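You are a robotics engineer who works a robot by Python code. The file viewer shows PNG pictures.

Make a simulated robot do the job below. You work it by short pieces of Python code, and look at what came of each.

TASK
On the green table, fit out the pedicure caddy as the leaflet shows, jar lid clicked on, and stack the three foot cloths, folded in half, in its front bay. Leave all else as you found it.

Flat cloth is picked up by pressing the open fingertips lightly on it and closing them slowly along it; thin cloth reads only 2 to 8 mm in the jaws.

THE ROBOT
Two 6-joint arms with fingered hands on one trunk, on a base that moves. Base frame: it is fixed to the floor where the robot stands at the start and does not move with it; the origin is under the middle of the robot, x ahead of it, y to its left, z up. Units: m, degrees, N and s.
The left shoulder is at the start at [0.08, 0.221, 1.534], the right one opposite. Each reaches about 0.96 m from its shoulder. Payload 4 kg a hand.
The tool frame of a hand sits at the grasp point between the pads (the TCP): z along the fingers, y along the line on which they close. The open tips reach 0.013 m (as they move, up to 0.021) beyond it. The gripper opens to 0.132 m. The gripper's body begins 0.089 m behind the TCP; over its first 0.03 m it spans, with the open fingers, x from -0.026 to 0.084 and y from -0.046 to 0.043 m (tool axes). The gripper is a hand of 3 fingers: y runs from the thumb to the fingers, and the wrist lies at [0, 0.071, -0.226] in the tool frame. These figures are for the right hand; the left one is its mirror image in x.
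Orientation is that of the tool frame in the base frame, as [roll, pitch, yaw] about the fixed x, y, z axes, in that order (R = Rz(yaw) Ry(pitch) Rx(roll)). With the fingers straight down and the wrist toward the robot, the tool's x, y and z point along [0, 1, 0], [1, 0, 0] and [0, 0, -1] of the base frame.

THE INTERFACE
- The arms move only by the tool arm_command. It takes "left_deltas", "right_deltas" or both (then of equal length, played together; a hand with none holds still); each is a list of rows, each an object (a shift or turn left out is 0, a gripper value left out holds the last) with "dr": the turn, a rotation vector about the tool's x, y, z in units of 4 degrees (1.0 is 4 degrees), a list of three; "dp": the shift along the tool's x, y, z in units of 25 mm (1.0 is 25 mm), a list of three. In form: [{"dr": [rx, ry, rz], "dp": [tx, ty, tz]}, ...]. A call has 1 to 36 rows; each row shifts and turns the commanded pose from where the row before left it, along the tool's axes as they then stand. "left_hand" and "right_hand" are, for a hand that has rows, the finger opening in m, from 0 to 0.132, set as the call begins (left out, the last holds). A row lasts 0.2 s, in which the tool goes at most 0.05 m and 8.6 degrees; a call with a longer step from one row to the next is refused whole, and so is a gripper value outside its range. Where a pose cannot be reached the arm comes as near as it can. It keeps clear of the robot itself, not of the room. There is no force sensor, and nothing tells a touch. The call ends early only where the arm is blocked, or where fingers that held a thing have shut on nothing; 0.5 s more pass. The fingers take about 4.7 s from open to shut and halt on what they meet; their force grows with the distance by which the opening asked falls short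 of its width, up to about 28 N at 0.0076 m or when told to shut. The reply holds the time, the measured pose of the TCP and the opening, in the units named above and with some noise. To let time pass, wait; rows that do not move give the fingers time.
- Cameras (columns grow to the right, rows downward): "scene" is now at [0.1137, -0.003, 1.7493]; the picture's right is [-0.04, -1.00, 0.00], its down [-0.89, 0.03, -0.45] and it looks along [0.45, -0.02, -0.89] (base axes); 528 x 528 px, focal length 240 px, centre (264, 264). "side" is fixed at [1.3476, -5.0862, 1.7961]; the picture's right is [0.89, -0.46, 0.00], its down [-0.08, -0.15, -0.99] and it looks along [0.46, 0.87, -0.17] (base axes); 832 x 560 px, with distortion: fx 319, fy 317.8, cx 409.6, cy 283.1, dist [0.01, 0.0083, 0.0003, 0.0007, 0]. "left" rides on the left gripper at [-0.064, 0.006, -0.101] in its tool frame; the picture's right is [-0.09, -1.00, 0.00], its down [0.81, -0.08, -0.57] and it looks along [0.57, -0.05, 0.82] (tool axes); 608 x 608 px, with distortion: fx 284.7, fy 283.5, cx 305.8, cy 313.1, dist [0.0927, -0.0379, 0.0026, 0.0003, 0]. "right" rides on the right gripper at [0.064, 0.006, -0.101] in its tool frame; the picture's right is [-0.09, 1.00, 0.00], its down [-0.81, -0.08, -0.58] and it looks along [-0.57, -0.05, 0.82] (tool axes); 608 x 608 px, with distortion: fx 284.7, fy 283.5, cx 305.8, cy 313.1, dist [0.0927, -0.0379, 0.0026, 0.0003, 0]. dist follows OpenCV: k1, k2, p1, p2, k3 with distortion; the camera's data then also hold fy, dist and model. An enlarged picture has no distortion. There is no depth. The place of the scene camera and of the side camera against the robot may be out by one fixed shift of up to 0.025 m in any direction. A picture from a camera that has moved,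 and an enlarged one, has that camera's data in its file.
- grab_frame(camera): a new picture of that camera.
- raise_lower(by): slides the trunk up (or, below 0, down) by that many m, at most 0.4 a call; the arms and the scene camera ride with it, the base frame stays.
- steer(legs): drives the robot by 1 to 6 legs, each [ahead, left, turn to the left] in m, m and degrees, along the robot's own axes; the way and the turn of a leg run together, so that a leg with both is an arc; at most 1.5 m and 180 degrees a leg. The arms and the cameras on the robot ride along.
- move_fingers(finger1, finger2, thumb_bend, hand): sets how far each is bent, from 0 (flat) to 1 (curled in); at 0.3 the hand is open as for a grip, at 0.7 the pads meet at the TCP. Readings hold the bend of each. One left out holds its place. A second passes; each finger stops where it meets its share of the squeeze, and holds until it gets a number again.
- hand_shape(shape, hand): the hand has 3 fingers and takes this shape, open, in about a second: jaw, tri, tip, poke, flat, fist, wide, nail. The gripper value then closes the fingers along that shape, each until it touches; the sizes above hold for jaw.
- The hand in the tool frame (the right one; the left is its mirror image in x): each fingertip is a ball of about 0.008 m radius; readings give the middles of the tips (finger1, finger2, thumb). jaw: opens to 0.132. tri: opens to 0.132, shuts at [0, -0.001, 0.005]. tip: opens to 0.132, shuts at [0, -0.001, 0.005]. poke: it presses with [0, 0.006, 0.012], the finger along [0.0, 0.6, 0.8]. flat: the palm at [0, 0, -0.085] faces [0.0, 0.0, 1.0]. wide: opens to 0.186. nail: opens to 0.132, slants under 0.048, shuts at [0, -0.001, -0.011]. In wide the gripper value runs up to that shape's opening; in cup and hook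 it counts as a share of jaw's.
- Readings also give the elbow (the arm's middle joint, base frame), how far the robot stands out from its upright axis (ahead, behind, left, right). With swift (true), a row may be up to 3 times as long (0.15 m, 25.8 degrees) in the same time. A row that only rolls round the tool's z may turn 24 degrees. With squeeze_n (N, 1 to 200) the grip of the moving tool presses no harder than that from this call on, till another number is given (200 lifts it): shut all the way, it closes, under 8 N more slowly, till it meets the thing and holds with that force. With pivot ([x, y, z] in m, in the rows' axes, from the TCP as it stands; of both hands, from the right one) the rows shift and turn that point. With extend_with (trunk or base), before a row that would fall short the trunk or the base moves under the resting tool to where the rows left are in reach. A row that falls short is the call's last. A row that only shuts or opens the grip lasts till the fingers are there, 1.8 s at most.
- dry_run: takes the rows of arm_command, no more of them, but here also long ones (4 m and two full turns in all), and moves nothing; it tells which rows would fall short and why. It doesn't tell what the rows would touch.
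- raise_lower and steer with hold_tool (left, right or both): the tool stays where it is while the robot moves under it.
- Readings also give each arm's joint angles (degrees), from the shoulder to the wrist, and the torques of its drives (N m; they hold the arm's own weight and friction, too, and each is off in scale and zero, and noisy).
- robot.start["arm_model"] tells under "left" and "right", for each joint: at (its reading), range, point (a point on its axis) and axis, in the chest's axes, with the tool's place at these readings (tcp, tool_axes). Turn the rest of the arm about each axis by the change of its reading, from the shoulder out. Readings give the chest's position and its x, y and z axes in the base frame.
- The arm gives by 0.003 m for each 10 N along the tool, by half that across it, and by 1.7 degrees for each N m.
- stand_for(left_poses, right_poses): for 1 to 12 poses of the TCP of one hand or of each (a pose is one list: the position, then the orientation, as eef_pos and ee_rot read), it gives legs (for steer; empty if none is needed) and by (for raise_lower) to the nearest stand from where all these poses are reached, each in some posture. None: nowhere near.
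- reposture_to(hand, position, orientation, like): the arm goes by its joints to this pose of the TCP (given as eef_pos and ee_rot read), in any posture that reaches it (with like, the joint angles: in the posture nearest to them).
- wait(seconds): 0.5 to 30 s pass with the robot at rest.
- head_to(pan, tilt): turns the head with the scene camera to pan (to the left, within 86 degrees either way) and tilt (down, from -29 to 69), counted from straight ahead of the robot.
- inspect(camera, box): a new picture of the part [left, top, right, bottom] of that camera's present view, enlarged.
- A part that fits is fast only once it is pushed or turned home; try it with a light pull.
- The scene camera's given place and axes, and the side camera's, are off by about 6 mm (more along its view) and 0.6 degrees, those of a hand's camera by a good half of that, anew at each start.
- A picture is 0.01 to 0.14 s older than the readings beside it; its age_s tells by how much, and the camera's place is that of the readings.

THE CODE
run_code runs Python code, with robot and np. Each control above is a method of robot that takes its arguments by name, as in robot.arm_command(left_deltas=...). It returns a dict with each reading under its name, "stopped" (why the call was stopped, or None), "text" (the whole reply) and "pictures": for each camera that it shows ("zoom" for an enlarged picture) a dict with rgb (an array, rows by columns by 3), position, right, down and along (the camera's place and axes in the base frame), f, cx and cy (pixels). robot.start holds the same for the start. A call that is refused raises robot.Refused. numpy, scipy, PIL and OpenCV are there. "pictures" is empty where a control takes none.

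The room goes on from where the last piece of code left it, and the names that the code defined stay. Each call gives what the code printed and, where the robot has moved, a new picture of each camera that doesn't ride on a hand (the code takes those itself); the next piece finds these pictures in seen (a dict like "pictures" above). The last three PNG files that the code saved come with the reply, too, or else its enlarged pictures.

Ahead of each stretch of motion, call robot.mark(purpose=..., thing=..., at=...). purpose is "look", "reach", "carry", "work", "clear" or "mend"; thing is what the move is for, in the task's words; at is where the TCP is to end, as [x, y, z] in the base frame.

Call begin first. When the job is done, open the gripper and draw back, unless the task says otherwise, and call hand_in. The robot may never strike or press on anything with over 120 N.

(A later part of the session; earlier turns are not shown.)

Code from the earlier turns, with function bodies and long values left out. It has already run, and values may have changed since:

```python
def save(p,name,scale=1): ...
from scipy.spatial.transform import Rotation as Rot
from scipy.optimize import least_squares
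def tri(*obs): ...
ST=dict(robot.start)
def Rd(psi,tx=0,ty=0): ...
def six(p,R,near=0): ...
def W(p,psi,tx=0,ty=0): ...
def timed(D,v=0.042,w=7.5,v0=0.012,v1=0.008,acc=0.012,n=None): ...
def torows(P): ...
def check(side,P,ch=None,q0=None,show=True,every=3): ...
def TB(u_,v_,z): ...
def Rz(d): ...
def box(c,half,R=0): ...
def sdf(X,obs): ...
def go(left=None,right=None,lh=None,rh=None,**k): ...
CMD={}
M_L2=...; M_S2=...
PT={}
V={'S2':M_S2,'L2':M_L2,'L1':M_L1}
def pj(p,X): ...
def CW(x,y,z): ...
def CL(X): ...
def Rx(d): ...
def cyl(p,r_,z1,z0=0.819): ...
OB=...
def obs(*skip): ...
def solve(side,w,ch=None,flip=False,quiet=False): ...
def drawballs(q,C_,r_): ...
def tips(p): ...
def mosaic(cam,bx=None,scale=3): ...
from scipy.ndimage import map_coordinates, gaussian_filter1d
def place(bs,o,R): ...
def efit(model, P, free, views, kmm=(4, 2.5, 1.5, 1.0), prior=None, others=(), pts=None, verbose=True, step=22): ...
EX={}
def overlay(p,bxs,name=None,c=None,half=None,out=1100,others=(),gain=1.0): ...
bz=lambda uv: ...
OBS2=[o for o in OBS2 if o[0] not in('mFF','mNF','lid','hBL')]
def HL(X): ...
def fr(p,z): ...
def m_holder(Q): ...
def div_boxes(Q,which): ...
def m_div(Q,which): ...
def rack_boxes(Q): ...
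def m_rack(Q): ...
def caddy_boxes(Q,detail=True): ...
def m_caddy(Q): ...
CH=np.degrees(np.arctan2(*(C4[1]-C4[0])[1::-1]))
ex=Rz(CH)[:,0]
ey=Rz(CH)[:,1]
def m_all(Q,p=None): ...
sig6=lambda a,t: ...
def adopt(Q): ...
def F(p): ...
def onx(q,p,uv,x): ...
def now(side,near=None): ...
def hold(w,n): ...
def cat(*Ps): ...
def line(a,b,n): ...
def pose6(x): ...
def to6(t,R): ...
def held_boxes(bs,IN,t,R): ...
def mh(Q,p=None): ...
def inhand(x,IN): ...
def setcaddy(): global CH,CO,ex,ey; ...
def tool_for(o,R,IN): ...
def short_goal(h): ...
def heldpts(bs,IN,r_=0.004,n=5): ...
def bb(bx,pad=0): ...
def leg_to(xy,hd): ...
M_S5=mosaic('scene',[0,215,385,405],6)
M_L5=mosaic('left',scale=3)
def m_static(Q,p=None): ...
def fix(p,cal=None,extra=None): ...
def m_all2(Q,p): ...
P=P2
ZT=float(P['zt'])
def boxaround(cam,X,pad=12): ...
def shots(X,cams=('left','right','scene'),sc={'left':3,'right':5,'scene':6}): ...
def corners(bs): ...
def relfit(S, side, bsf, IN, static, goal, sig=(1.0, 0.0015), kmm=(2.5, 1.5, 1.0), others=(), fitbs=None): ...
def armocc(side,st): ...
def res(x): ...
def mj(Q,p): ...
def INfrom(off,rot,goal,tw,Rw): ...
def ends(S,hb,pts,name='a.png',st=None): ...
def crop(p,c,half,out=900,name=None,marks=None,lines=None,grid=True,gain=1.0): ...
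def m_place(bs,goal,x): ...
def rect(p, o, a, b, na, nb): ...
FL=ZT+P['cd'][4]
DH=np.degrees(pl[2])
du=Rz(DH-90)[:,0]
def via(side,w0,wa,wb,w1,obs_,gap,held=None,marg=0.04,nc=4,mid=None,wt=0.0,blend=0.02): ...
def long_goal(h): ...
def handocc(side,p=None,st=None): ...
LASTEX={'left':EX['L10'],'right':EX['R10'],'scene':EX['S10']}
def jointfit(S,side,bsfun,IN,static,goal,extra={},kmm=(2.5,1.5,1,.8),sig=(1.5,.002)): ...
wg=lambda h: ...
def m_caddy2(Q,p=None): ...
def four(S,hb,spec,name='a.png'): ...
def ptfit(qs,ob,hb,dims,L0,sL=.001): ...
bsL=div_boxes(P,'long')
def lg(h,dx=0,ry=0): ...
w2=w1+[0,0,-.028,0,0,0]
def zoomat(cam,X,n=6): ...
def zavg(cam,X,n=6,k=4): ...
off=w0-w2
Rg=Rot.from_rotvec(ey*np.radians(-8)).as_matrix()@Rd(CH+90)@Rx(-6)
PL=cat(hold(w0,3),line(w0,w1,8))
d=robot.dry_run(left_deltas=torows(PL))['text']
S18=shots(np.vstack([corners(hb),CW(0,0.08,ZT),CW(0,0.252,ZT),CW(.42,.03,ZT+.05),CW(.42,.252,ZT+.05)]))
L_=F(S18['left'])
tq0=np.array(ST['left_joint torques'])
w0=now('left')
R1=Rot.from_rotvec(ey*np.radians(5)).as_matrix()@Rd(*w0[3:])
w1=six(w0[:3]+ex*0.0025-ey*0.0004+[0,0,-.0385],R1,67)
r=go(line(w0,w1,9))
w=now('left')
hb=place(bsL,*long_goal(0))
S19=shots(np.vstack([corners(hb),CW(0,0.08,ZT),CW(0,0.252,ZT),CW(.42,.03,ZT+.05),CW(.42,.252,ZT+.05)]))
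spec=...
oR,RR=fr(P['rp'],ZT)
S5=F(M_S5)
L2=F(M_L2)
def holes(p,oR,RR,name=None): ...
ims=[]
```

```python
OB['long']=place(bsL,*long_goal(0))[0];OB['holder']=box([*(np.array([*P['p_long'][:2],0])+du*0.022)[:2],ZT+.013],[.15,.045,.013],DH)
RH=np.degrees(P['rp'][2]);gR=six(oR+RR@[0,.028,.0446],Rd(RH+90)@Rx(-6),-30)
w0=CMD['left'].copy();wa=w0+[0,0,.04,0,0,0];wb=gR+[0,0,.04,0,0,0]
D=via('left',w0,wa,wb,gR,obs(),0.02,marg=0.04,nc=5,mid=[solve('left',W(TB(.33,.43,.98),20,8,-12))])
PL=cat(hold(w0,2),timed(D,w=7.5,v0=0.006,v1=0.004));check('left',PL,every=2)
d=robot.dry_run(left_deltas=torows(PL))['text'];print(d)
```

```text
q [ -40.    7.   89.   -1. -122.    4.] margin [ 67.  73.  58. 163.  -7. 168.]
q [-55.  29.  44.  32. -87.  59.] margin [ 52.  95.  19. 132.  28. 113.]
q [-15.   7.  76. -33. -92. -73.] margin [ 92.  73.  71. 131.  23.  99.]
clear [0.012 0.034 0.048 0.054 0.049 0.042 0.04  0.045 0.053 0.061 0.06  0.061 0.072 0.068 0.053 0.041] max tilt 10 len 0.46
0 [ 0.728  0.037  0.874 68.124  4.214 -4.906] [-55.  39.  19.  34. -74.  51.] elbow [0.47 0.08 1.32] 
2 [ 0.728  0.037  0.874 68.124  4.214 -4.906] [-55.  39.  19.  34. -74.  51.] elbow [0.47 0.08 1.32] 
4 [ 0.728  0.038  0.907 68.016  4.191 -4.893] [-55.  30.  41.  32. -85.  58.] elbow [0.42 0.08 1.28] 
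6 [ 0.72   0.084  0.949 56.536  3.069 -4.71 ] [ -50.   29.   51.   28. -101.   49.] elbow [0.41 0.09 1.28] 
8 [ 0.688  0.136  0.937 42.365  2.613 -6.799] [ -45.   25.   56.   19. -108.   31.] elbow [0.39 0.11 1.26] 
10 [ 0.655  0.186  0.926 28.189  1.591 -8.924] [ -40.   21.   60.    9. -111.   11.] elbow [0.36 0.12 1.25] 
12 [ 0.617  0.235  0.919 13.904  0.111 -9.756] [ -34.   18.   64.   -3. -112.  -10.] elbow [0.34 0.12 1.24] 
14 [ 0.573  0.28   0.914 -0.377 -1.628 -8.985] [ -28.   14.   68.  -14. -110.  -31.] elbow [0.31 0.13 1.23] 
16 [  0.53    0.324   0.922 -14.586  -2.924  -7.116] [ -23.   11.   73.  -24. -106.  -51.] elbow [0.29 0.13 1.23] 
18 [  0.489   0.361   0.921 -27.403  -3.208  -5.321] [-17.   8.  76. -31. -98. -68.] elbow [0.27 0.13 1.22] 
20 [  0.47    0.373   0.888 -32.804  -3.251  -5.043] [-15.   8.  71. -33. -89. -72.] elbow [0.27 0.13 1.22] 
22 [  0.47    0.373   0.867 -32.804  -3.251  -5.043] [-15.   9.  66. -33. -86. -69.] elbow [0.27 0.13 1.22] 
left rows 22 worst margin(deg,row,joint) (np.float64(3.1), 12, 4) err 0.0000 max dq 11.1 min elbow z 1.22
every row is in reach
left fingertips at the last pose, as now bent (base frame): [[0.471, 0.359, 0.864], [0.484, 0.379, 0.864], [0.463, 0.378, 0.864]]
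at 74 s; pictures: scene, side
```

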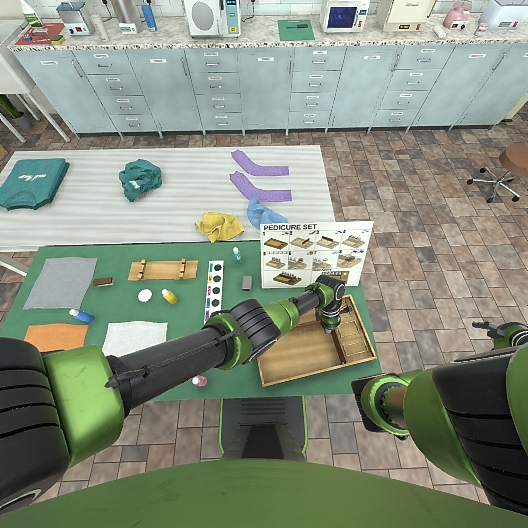

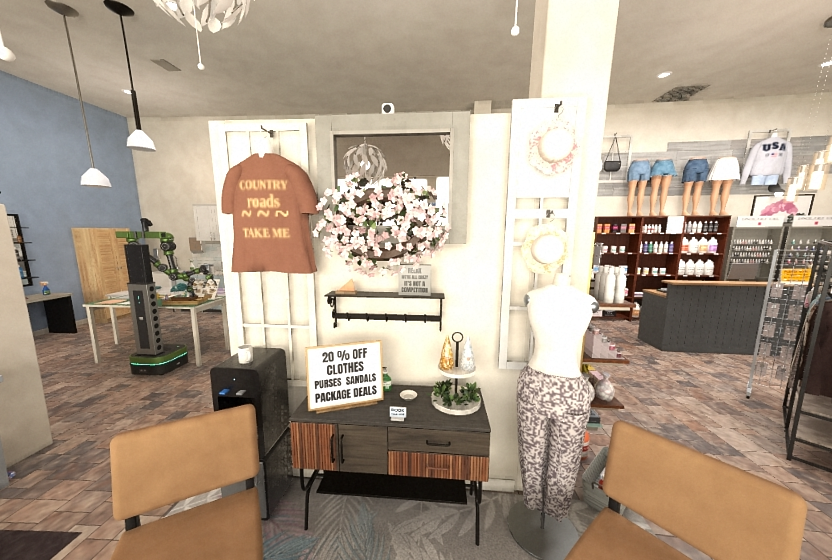

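```python
robot.mark(purpose='reach',thing='bottle rack',at=list(gR[:3]))
PL=PL+np.linspace(0,1,len(PL))[:,None]**3*[0,0,.002,0,0,0]
r=go(PL,lh=0.02);w=now('left');print(w-gR,r['left_fingertips'])
S20=shots(None,cams=('left',));m=S20['left'];k='ex_'+m['tag']
Q=efit(lambda Q,p:m_rack(Q)+m_caddy2(Q),{**P,k:np.zeros(6)},[k],[m],kmm=(2,1.3,1),prior={k:(0,sig6(.15,.001))});EX[m['tag']]=Q[k]
L_=F(m);tp=tips(m)+Q[k][3:];print('tips in rack frame',((tp-oR)@RR).round(4))
q=crop(L_,pj(L_,w[:3]),(450,650),1100);drawballs(q,tp,.008);overlay(q,m_rack(P),'a.png')
M_S20=mosaic('scene',[240,285,385,395],6);M_S20['tag']='S20';EX['S20']=LASTEX['scene']
overlay(F(M_S20),m_caddy2(P)+place(bsL,*long_goal(0)),'b.png',c=CW(.21,.126,.86),half=(400,300),out=1200)
```

```text
t 79.9 stopped None
left at [  0.4695   0.3735   0.8709 -32.8107  -3.1369  -5.2354] err [-0.7  0.6  2.1 -0.   0.1 -0.2] gap 0.0195 q [-14.6, 7.6, 0.0, 68.8, -32.6, -86.7, -69.8]
[-0.0002  0.0002  0.004  -0.0081  0.0864 -0.2597] [[-0.0122, 0.0181, 0.0048], [0.0124, 0.0179, 0.0046], [0.0003, -0.0194, 0.0041]]
n/median mm per view: [(106, 0.1)]
  ex_L19 [ 0.0082  0.0261  0.0183  0.0634 -0.1349  0.2175] +- [0.1114 0.1252 0.0478 0.4409 0.5422 0.2869]
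tips in rack frame [[ 0.0122  0.0464  0.0459]
 [-0.0124  0.0462  0.0462]
 [-0.0003  0.0091  0.0426]]
at 80 s; pictures: scene, side, a.png, b.png
```

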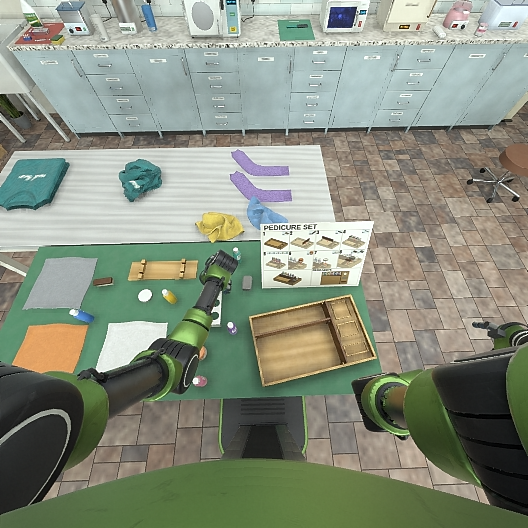

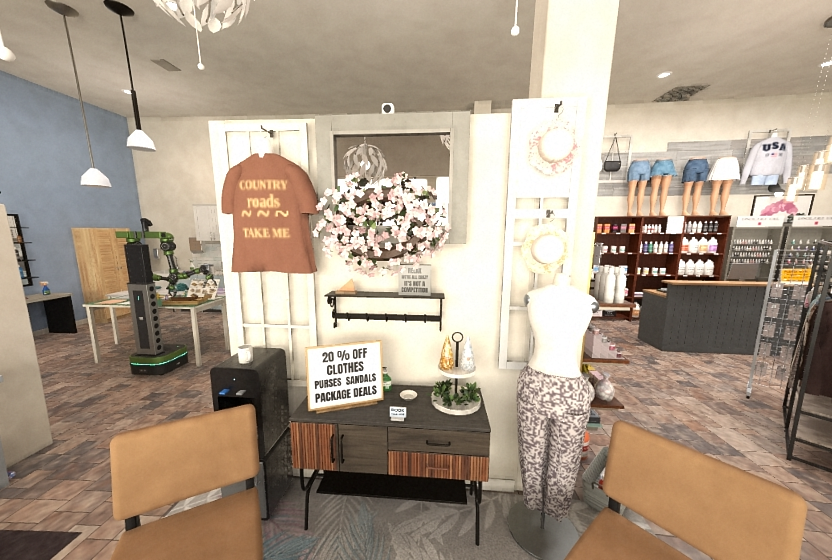

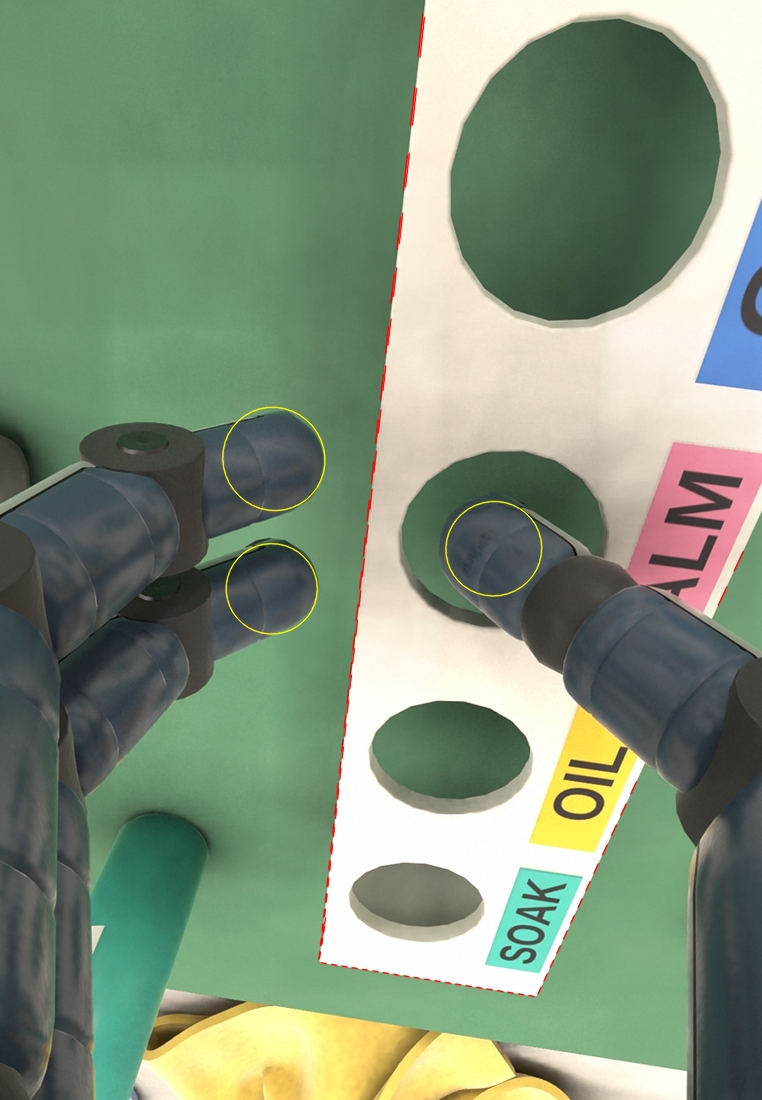

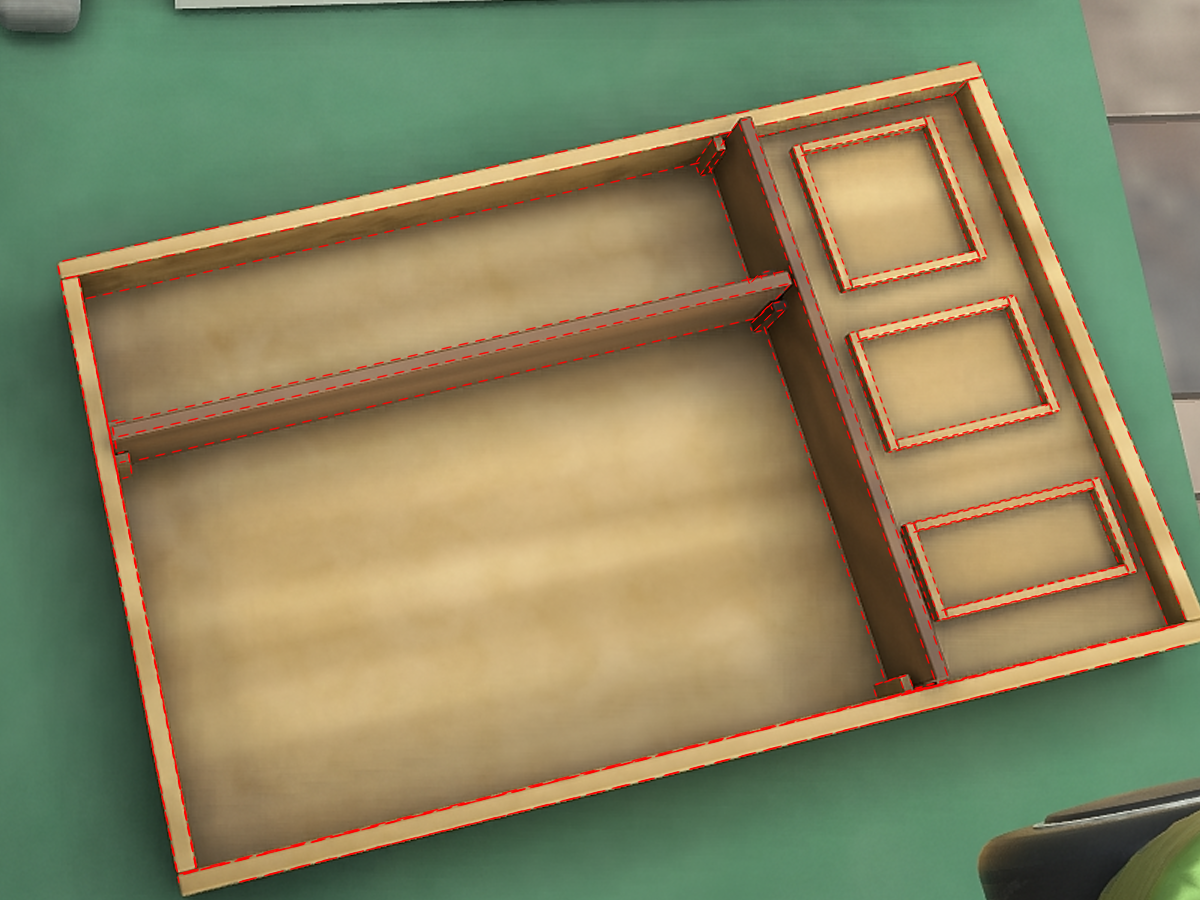

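```python
L2=F(M_L2);tp=tips(M_L2)+EX['L2'][3:]*0
L2n=fix(M_L2);a=crop(L2n,pj(L2n,tp[:2].mean(0)),170,500);b=crop(L2n,pj(L2n,tp[2]),170,500);drawballs(a,tp,.008);drawballs(b,tp,.008);save(np.hstack([a['rgb'],b['rgb']]),'c.png')
w0=now('left');w1=w0+[0,0,-.0052,0,0,0]
r=go(line(w0,w1,2));w=now('left');print(w-w1)
r=go(hold(w,1),lh=0.0);w=now('left');print(w-w1,r['left_fingertips'])
INr0=(Rd(*w[3:]).T@(oR-w[:3]),Rd(*w[3:]).T@RR);bsR=rack_boxes(P)
robot.mark(purpose='carry',thing='bottle rack',at=list(CW(.156,.24,.885)))
r=go(line(w,w+[0,0,.02,0,0,0],4));w=now('left');print(r['left_fingertips'])
hb=held_boxes(bsR,INr0,w[:3],Rd(*w[3:]))
S21=shots(corners(hb),cams=('left','right','scene'))
for c in S21:EX[S21[c]['tag']]=LASTEX[c] if c!='left' else np.zeros(6)
overlay(F(S21['left']),hb,'a.png',c=w[:3],half=(450,650));overlay(F(S21['right']),hb,'b.png',c=w[:3],half=(300,200))
```

```text
t 80.6 stopped None
left at [  0.4698   0.3742   0.8648 -32.9107  -3.1461  -5.2299] err [-0.3  1.2 -0.8 -0.1  0.   0.1] gap 0.0195 q [-14.5, 8.1, 0.0, 67.1, -32.7, -85.6, -69.2]
[ 0.0004  0.0007 -0.0009 -0.014  -0.0285 -0.0044]
t 82.1 stopped None
left at [  0.4699   0.3743   0.8645 -32.8108  -3.1911  -5.3194] err [-0.6  0.5 -0.2  0.   0.  -0. ] gap 0.0024 q [-14.5, 8.2, 0.0, 67.0, -32.7, -85.6, -69.2]
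[ 0.0005  0.0009 -0.0012  0.0099 -0.0301 -0.0354] [[-0.0121, 0.0082, 0.0053], [0.0124, 0.0082, 0.0053], [0.0007, -0.0077, 0.0032]]
t 83.4 stopped None
left at [  0.4692   0.3739   0.8851 -32.8162  -3.1074  -5.3734] err [-1.3  0.   0.7 -0.   0.1 -0. ] gap 0.0024 q [-14.5, 6.8, 0.0, 72.4, -32.5, -88.9, -71.4]
[[-0.0121, 0.0082, 0.0053], [0.0124, 0.0082, 0.0053], [0.0007, -0.0077, 0.0032]]
at 83 s; pictures: scene, side, c.png, a.png, b.png
```

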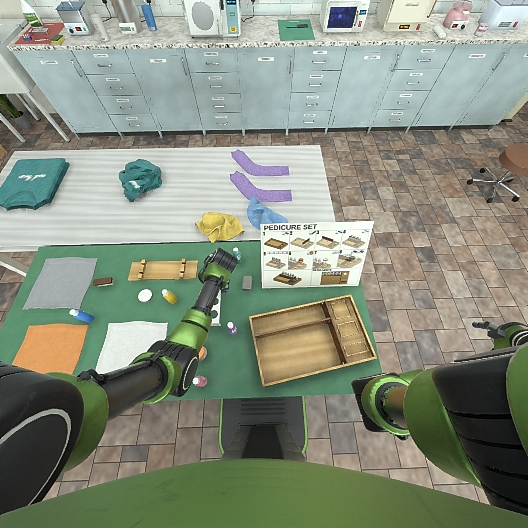

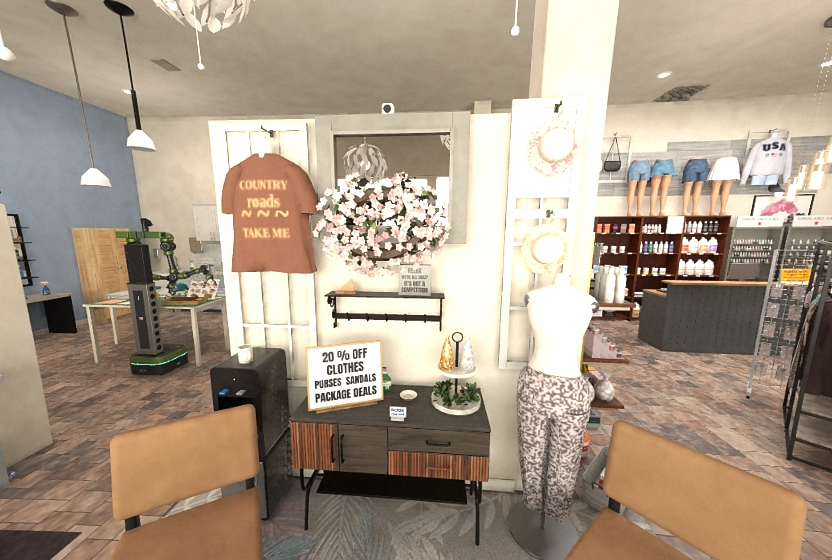

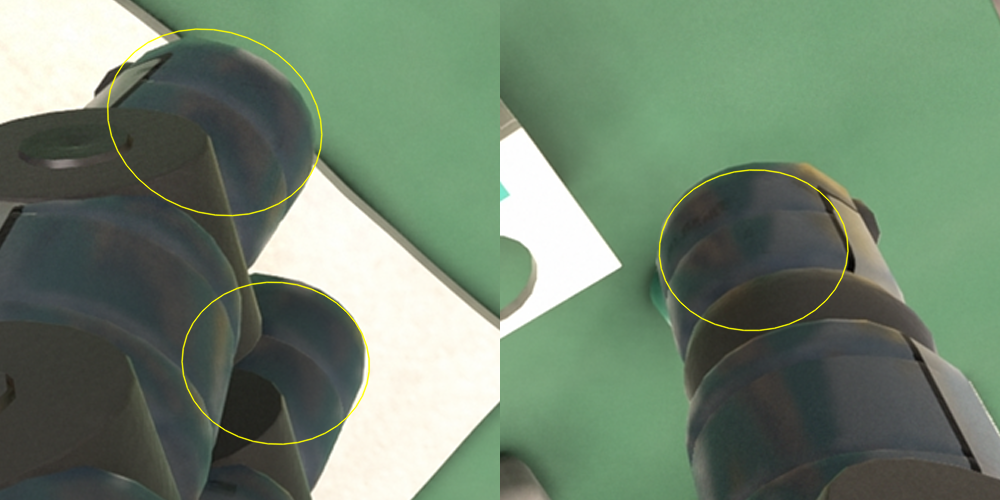

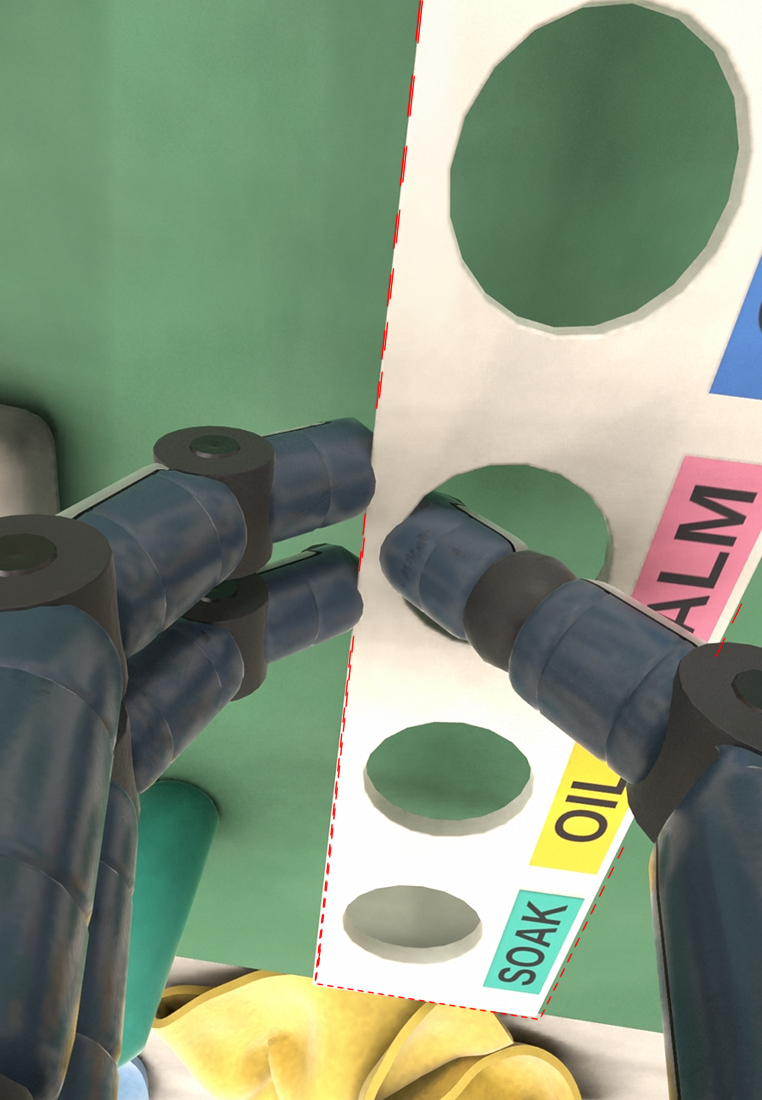

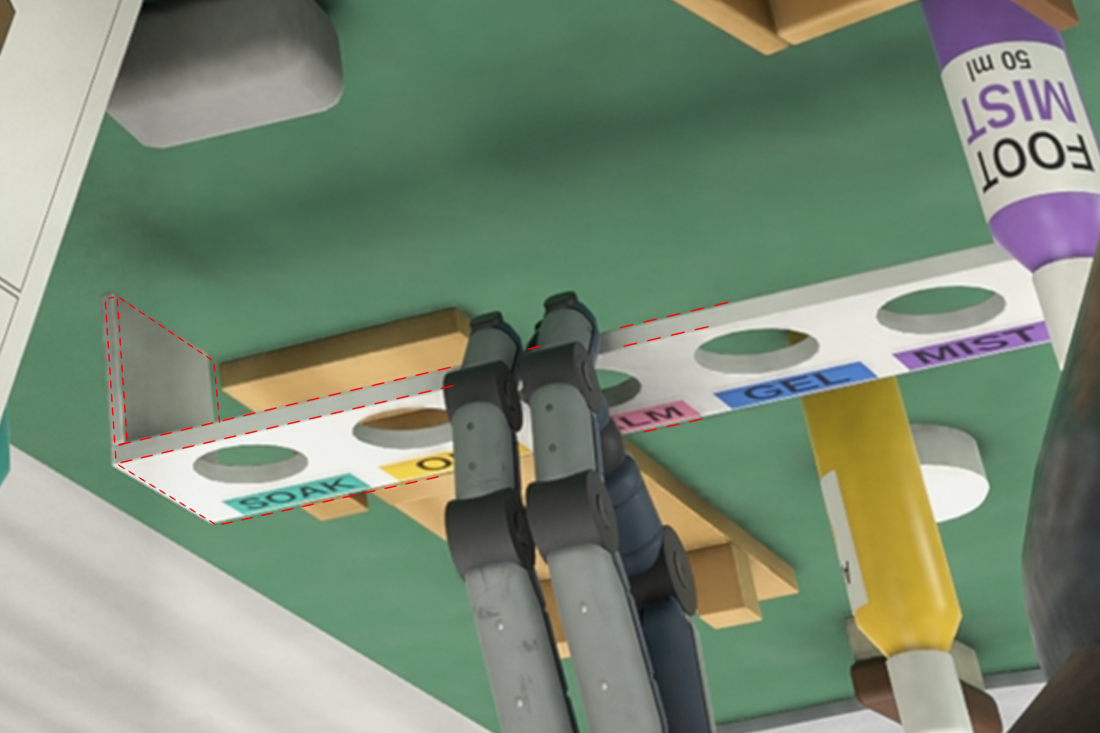

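```python
S5=F(M_S5)
def findcap(p,X0,z=0.9285,name=None):
    s=.0002;im=rect(p,[X0[0]-.025,X0[1]-.025,z],[s,0,0],[0,s,0],250,250);return im
# bottle caps again with the final calibration
for k in('teal','yel','pur','pink'):
    ob=[(F(V[v_]),uv) for kk,v_,uv in OBS2 if kk==k];PT[k]=tri(*ob)[0];print(k,PT[k]);OB[k]=cyl(PT[k],.017,.929)
INr=INr0
def rack_goal(h,dy=0): return CW(.1561,.2112+dy,FL+h),Rz(CH)
hov=six(*tool_for(*rack_goal(.051,.003),INr),67);wb=hov+[0,0,.022,0,0,0];w0=now('left');wa=w0+[0,0,.012,0,0,0]
X=np.array([[x,y,z] for x in np.linspace(-.14,.14,9) for y in(-.03,.03) for z in(.04,)]+[[x,y,0] for x in(-.139,.139) for y in(-.03,0,.03)]);hpR=np.c_[X@INr[1].T+INr[0],np.full(len(X),.003)]
OBr=obs('rack')
D=via('left',w0,wa,wb,hov,OBr,0.005,held=hpR,marg=0.035,nc=5,mid=[solve('left',W(TB(.40,.6,.98),-5,5,-12)),solve('left',W(TB(.34,.45,.98),35,10,-10))],blend=.015)
PL=timed(D,w=6.5,v=.035,v0=0.006,v1=0.004,acc=.008);check('left',PL,every=2)
Xd=np.array([[x,y,z] for x in np.linspace(-.141,.141,40) for y in(-.031,0,.031) for z in(.038,)]+[[x,y,z] for x in(-.141,.141) for y in(-.031,-.015,0,.015,.031) for z in(0,.02)])@INr[1].T+INr[0]
cl=np.array([sdf(Xd@Rd(*w_[3:]).T+w_[:3],OBr).min() for w_ in PL]);print(cl.round(3))
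d=robot.dry_run(left_deltas=torows(PL))['text'];print(d)
```

```text
teal [0.6088 0.4718 0.9282]
yel [0.2827 0.4661 0.9275]
pur [0.4271 0.2117 0.9275]
pink [0.2391 0.1183 0.9282]
q [ -17.    3.   93.  -25. -112.  -48.] margin [ 90.  69.  54. 139.   3. 124.]
q [ -36.    6.   89.    5. -121.   17.] margin [ 71.  72.  58. 159.  -6. 155.]
q [-14.   7.  74. -32. -90. -72.] margin [ 93.  73.  71. 132.  25. 100.]
q [ -42.   16.   71.   28. -106.   57.] margin [ 65.  82.  64. 136.   9. 115.]
clear [0.03  0.036 0.036 0.044 0.035 0.041 0.036 0.035 0.035 0.035 0.035 0.036 0.039 0.043 0.041 0.03 ] max tilt 19 len 0.39
0 [  0.47    0.373   0.885 -32.806  -3.196  -5.381] [-14.   8.  71. -32. -89. -71.] elbow [0.27 0.13 1.22] 
2 [  0.472   0.387   0.907 -31.379  -1.904  -5.822] [-13.   8.  74. -33. -91. -72.] elbow [0.27 0.13 1.22] 
4 [  0.497   0.402   0.937 -21.503   0.684  -9.366] [-14.  11.  76. -30. -97. -64.] elbow [0.28 0.14 1.23] 
6 [  0.53    0.39    0.957  -9.242   2.24  -13.335] [ -16.   12.   78.  -24. -104.  -52.] elbow [0.29 0.14 1.23] 
8 [  0.555   0.368   0.965   3.304   4.138 -16.34 ] [ -18.   12.   79.  -16. -109.  -37.] elbow [0.29 0.14 1.23] 
10 [  0.576   0.339   0.965  16.162   6.23  -17.886] [ -21.   12.   80.   -8. -111.  -21.] elbow [0.29 0.13 1.23] 
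12 [  0.599   0.3     0.96   29.203   7.908 -17.476] [ -26.   11.   80.    1. -112.   -2.] elbow [0.3  0.13 1.23] 
14 [  0.621   0.256   0.956  42.018   8.815 -14.427] [ -31.   12.   78.   10. -112.   17.] elbow [0.31 0.12 1.23] 
16 [ 0.635  0.215  0.961 53.976  8.767 -8.973] [ -36.   14.   76.   18. -112.   36.] elbow [0.32 0.11 1.23] 
18 [ 0.643  0.175  0.959 63.147  7.397 -4.107] [ -40.   16.   73.   24. -110.   50.] elbow [0.33 0.11 1.24] 
20 [ 0.645  0.146  0.941 67.951  5.882 -2.163] [ -42.   16.   70.   28. -105.   56.] elbow [0.34 0.1  1.24] 
22 [ 0.645  0.145  0.924 68.051  5.844 -2.132] [ -42.   17.   66.   27. -103.   55.] elbow [0.34 0.1  1.24] 
left rows 22 worst margin(deg,row,joint) (np.float64(3.0), 16, 4) err 0.0000 max dq 9.7 min elbow z 1.22
[0.021 0.031 0.036 0.037 0.043 0.041 0.037 0.04  0.037 0.037 0.037 0.038 0.038 0.038 0.04  0.043 0.046 0.04  0.033 0.021 0.01  0.007 0.008]
every row is in reach
left fingertips at the last pose, as now bent (base frame): [[0.659, 0.149, 0.918], [0.636, 0.158, 0.919], [0.642, 0.138, 0.919]]
at 83 s; pictures: scene, side
```

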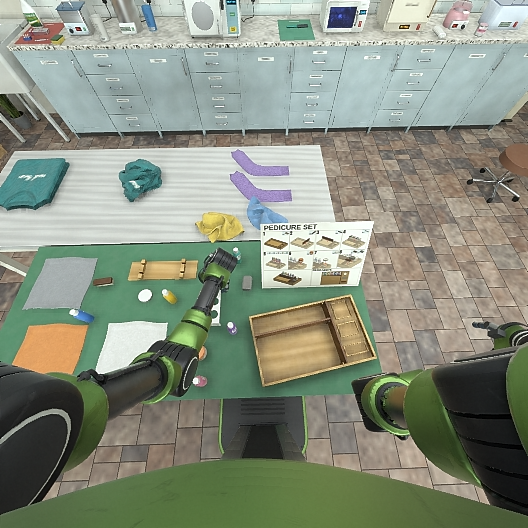

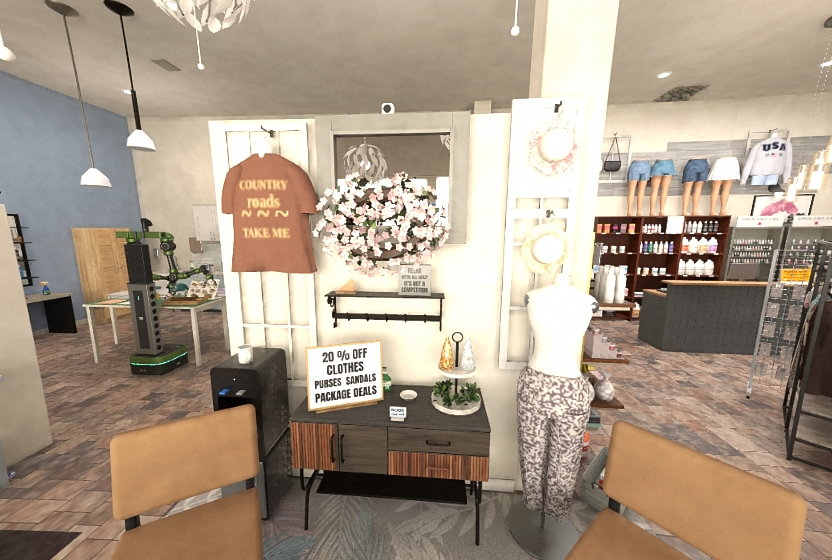

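```python
hov=six(*tool_for(*rack_goal(.071,.001),INr),67);wb=hov+[0,0,.006,0,0,0]
D=via('left',w0,wa,wb,hov,OBr,0.005,held=hpR,marg=0.035,nc=5,mid=[solve('left',W(TB(.40,.6,.98),-5,5,-12)),solve('left',W(TB(.34,.45,.98),35,10,-10))],blend=.012)
PL=timed(D,w=6.5,v=.035,v0=0.006,v1=0.004,acc=.008);check('left',PL,show=False)
cl=np.array([sdf(Xd@Rd(*w_[3:]).T+w_[:3],OBr).min() for w_ in PL]);print(cl.round(3))
d=robot.dry_run(left_deltas=torows(PL))['text'];assert 'every row' in d and cl.min()>.008
r=go(PL);w=now('left');print(r['left_fingertips'])
P['dL']=np.zeros(6)
def m_caddy2(Q,p=None): return m_caddy(Q)+m_place(div_boxes(Q,'short'),short_goal(0),Q['dS'])+m_place(div_boxes(Q,'long'),long_goal(0),Q['dL'])
hb=held_boxes(bsR,INr,w[:3],Rd(*w[3:]))
S22=shots(np.vstack([corners(hb),CW(0,0.08,ZT),CW(0,0.252,ZT),CW(.42,.03,ZT+.05),CW(.42,.252,ZT+.05)]))
for c in S22:EX[S22[c]['tag']]=LASTEX[c]
for c,n_ in zip(S22,'abc'):overlay(F(S22[c]),hb+m_caddy2(P),n_+'.png',c=hb[0][0]-[0,0,.03],half={'left':750,'right':450,'scene':290}[c],out=1100)
```

```text
q [ -17.    3.   93.  -25. -112.  -48.] margin [ 90.  69.  54. 139.   3. 124.]
q [ -36.    6.   89.    5. -121.   17.] margin [ 71.  72.  58. 159.  -6. 155.]
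q [-14.   7.  74. -32. -90. -72.] margin [ 93.  73.  71. 132.  25. 100.]
q [ -42.   15.   72.   28. -107.   57.] margin [ 65.  81.  66. 136.   8. 115.]
clear [0.03  0.036 0.037 0.042 0.037 0.039 0.035 0.035 0.035 0.035 0.035 0.036 0.039 0.045 0.035 0.032] max tilt 18 len 0.38
left rows 22 worst margin(deg,row,joint) (np.float64(3.0), 12, 4) err 0.0000 max dq 9.6 min elbow z 1.22
[0.021 0.03  0.037 0.037 0.042 0.042 0.037 0.04  0.037 0.037 0.037 0.038 0.038 0.038 0.039 0.043 0.047 0.041 0.038 0.033 0.024 0.016 0.011]
t 88.3 stopped None
left at [ 0.6442  0.1435  0.9423 68.1835  5.9604 -2.0622] err [ 0.1  0.2 -1.3  0.1  0.1  0.1] gap 0.0027 q [-42.8, 15.0, 0.0, 71.3, 27.8, -105.8, 57.4]
[[-0.0121, 0.0082, 0.0053], [0.0124, 0.0082, 0.0053], [0.0007, -0.0077, 0.0032]]
at 88 s; pictures: scene, side, a.png, b.png, c.png
```

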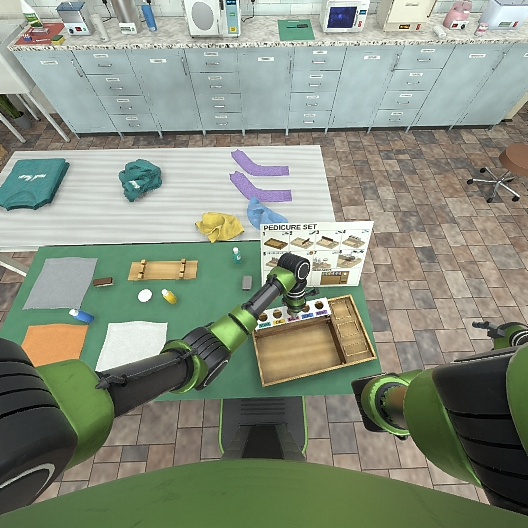

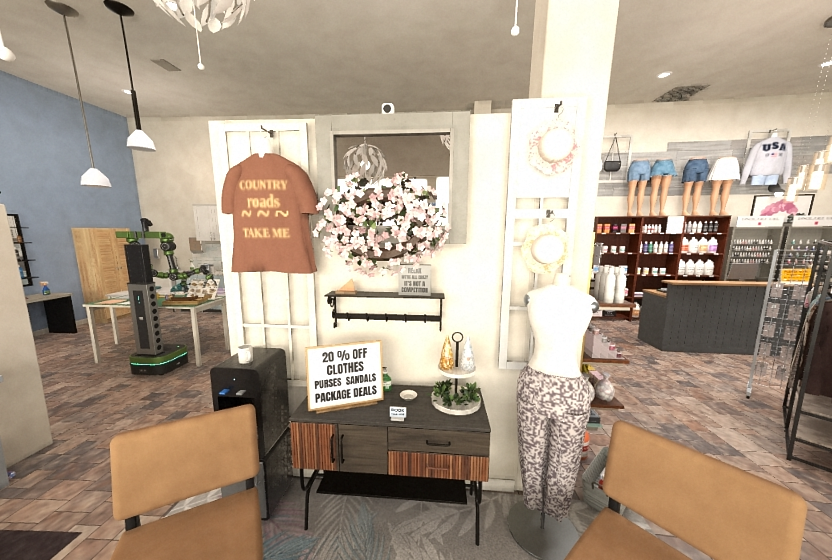

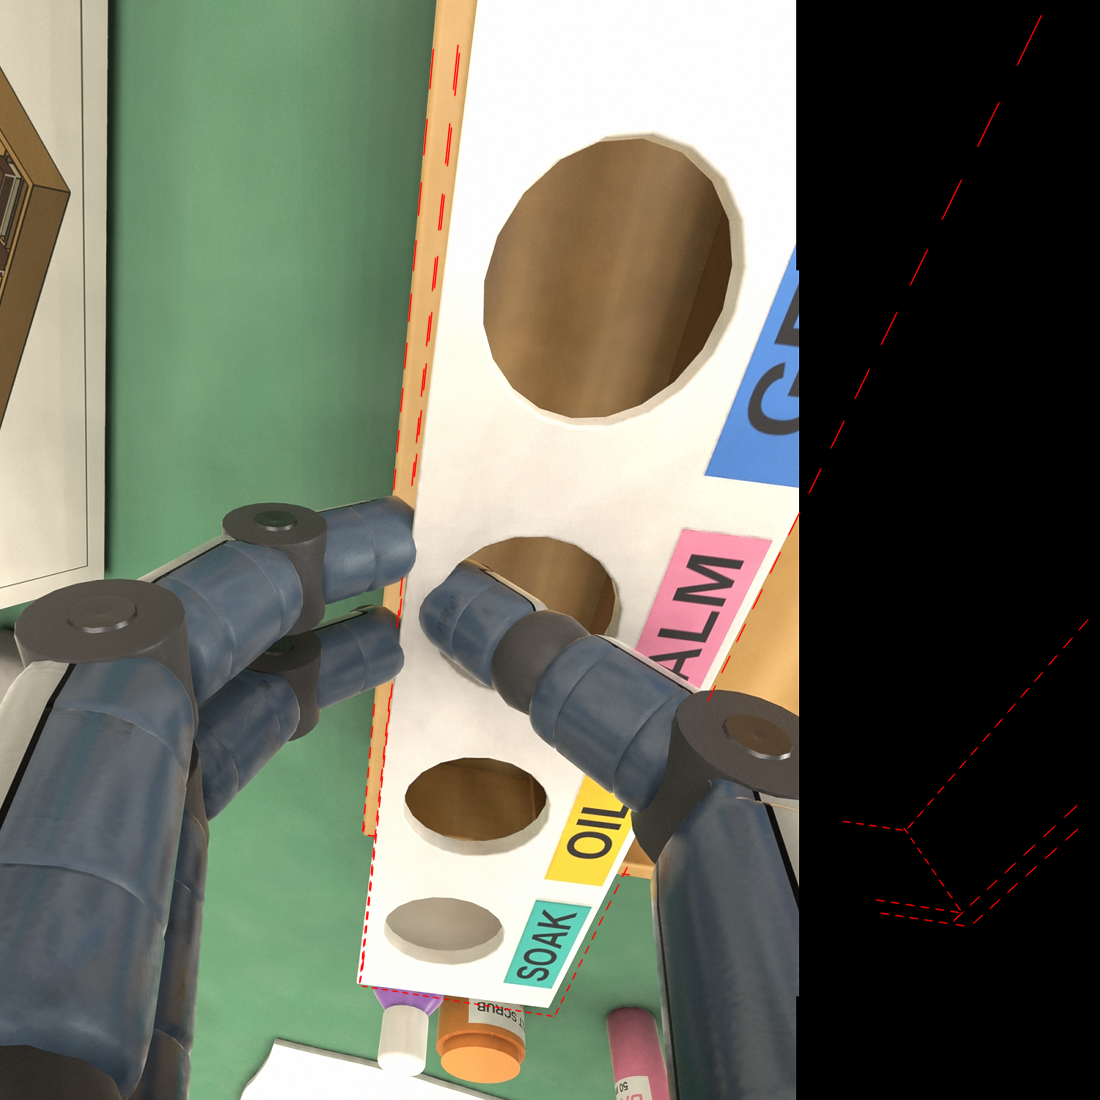

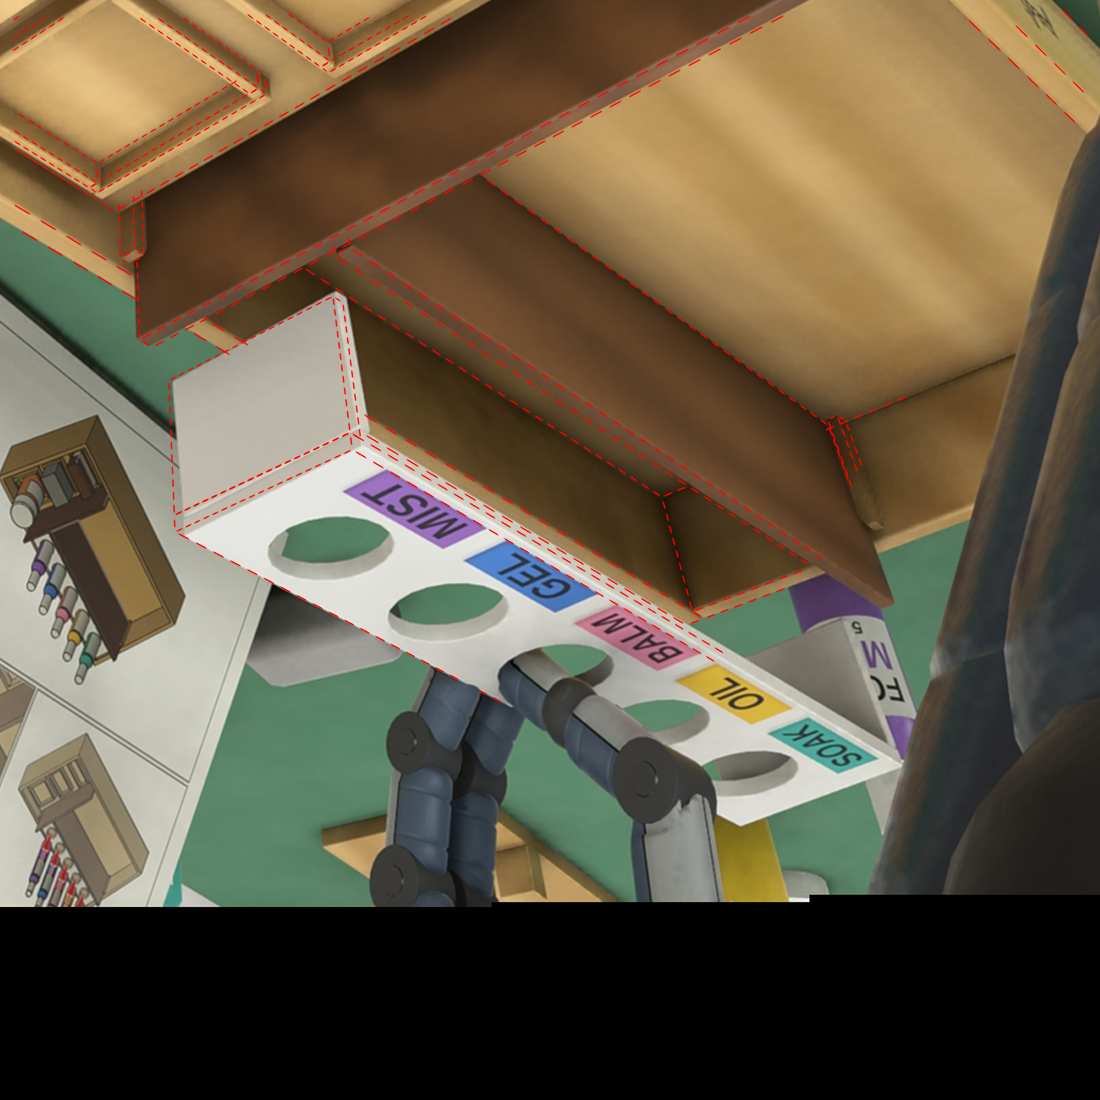

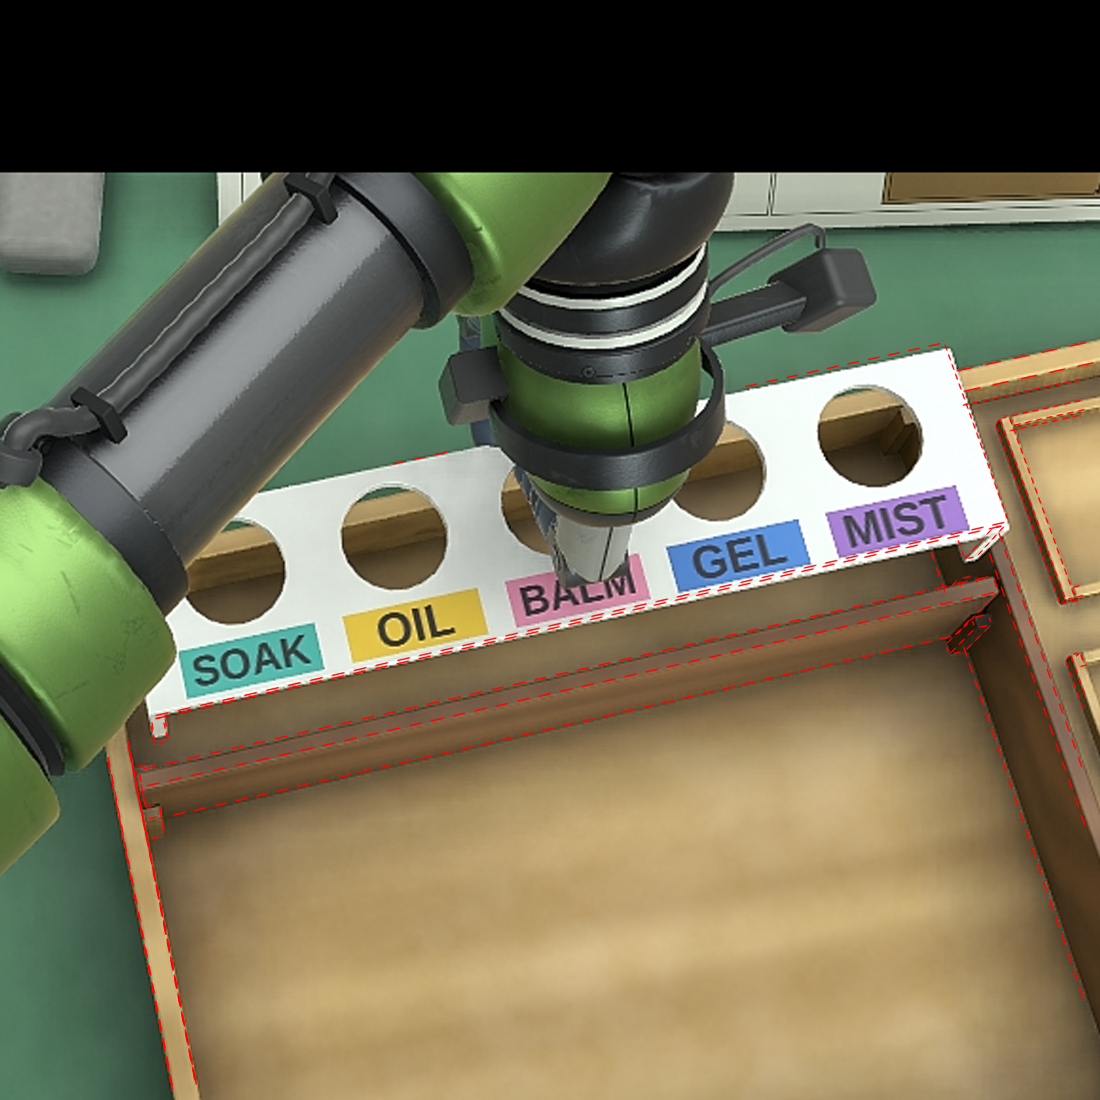

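```python
def occ_of(p):
    S=[]
    if p['cam']!='scene' and 'tips' in p:
        h=handocc(p['cam'],p)
        if abs(p['tips'][2][1])>0.07:h[:-1,3]*=0.7;h=h[:-1][np.r_[0:17,21:38,42:59]]
        S.append(h)
    if 'left_eef_pos' in p.get('st',{}):
        for s in('left','right'):
            if s!=p['cam']:S.append(armocc(s,p['st']))
    return np.vstack(S) if S else None
I=inhand(np.array([np.radians(1.),0,np.radians(.3),0,0,0]),INr)
INe,hb=jointfit(S22,'left',rack_boxes,I,m_caddy2,rack_goal(.071),extra={'dS':sig6(1.5,.001),'dL':sig6(1.5,.001)},kmm=(2.5,1.5,1,.8))
print(np.array([(CL(x)-[0,0,FL]).round(4) for x in corners(hb[1:])[::2]]))
print('fingers',np.array([CL(x)-[0,0,FL] for x in tips(S22['left'])]))
four(S22,hb,(('right',CW(.297,.21,FL+.085),170),('right',CW(.015,.2,FL+.08),130),('scene',CW(.297,.2,FL+.08),70),('scene',CW(.015,.18,FL+.07),50)))
```

```text
n/median mm per view: [(125, 0.05), (682, 0.18), (472, 0.18)]
  ih [-0.0576 -0.0026  0.0078 -0.0008 -0.0001 -0.0001] +- [0.0036 0.0029 0.0008 0.0007 0.0001 0.0004]
  ex_L21 [ 0.0043  0.2508  0.0213 -0.2538 -0.6871  2.2296] +- [0.1328 0.1535 0.057  0.7613 0.4764 0.5588]
  ex_R21 [ 0.1473 -0.1348 -0.1896 -1.6784 -1.3746 -0.6726] +- [0.0468 0.0293 0.0254 0.2723 0.2435 0.4498]
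  ex_S21 [ 0.0106  0.0171 -0.0481  0.3455  0.251  -0.0898] +- [0.0697 0.0662 0.0308 1.0931 1.1794 0.5396]
  dS [-0.0029  0.0004 -0.0007 -0.      0.0008  0.0002] +- [0.0042 0.0019 0.0018 0.0002 0.0002 0.0002]
  dL [-0.0037  0.0011  0.0024 -0.0005 -0.0002 -0.0004] +- [0.0072 0.0023 0.0016 0.0004 0.0004 0.0003]
offset in goal axes mm [0.6 1.4 0.2] rot [ 2.22  0.3  -0.62]
[[0.0156 0.1833 0.0708]
 [0.0162 0.245  0.0732]
 [0.0198 0.1832 0.0708]
 [0.0205 0.245  0.0732]
 [0.2929 0.1803 0.0693]
 [0.2936 0.2421 0.0717]
 [0.2972 0.1802 0.0692]
 [0.2979 0.242  0.0716]]
fingers [[0.1679 0.2486 0.1074]
 [0.1434 0.2486 0.1076]
 [0.1552 0.2326 0.1079]]
at 88 s; pictures: a.png
```

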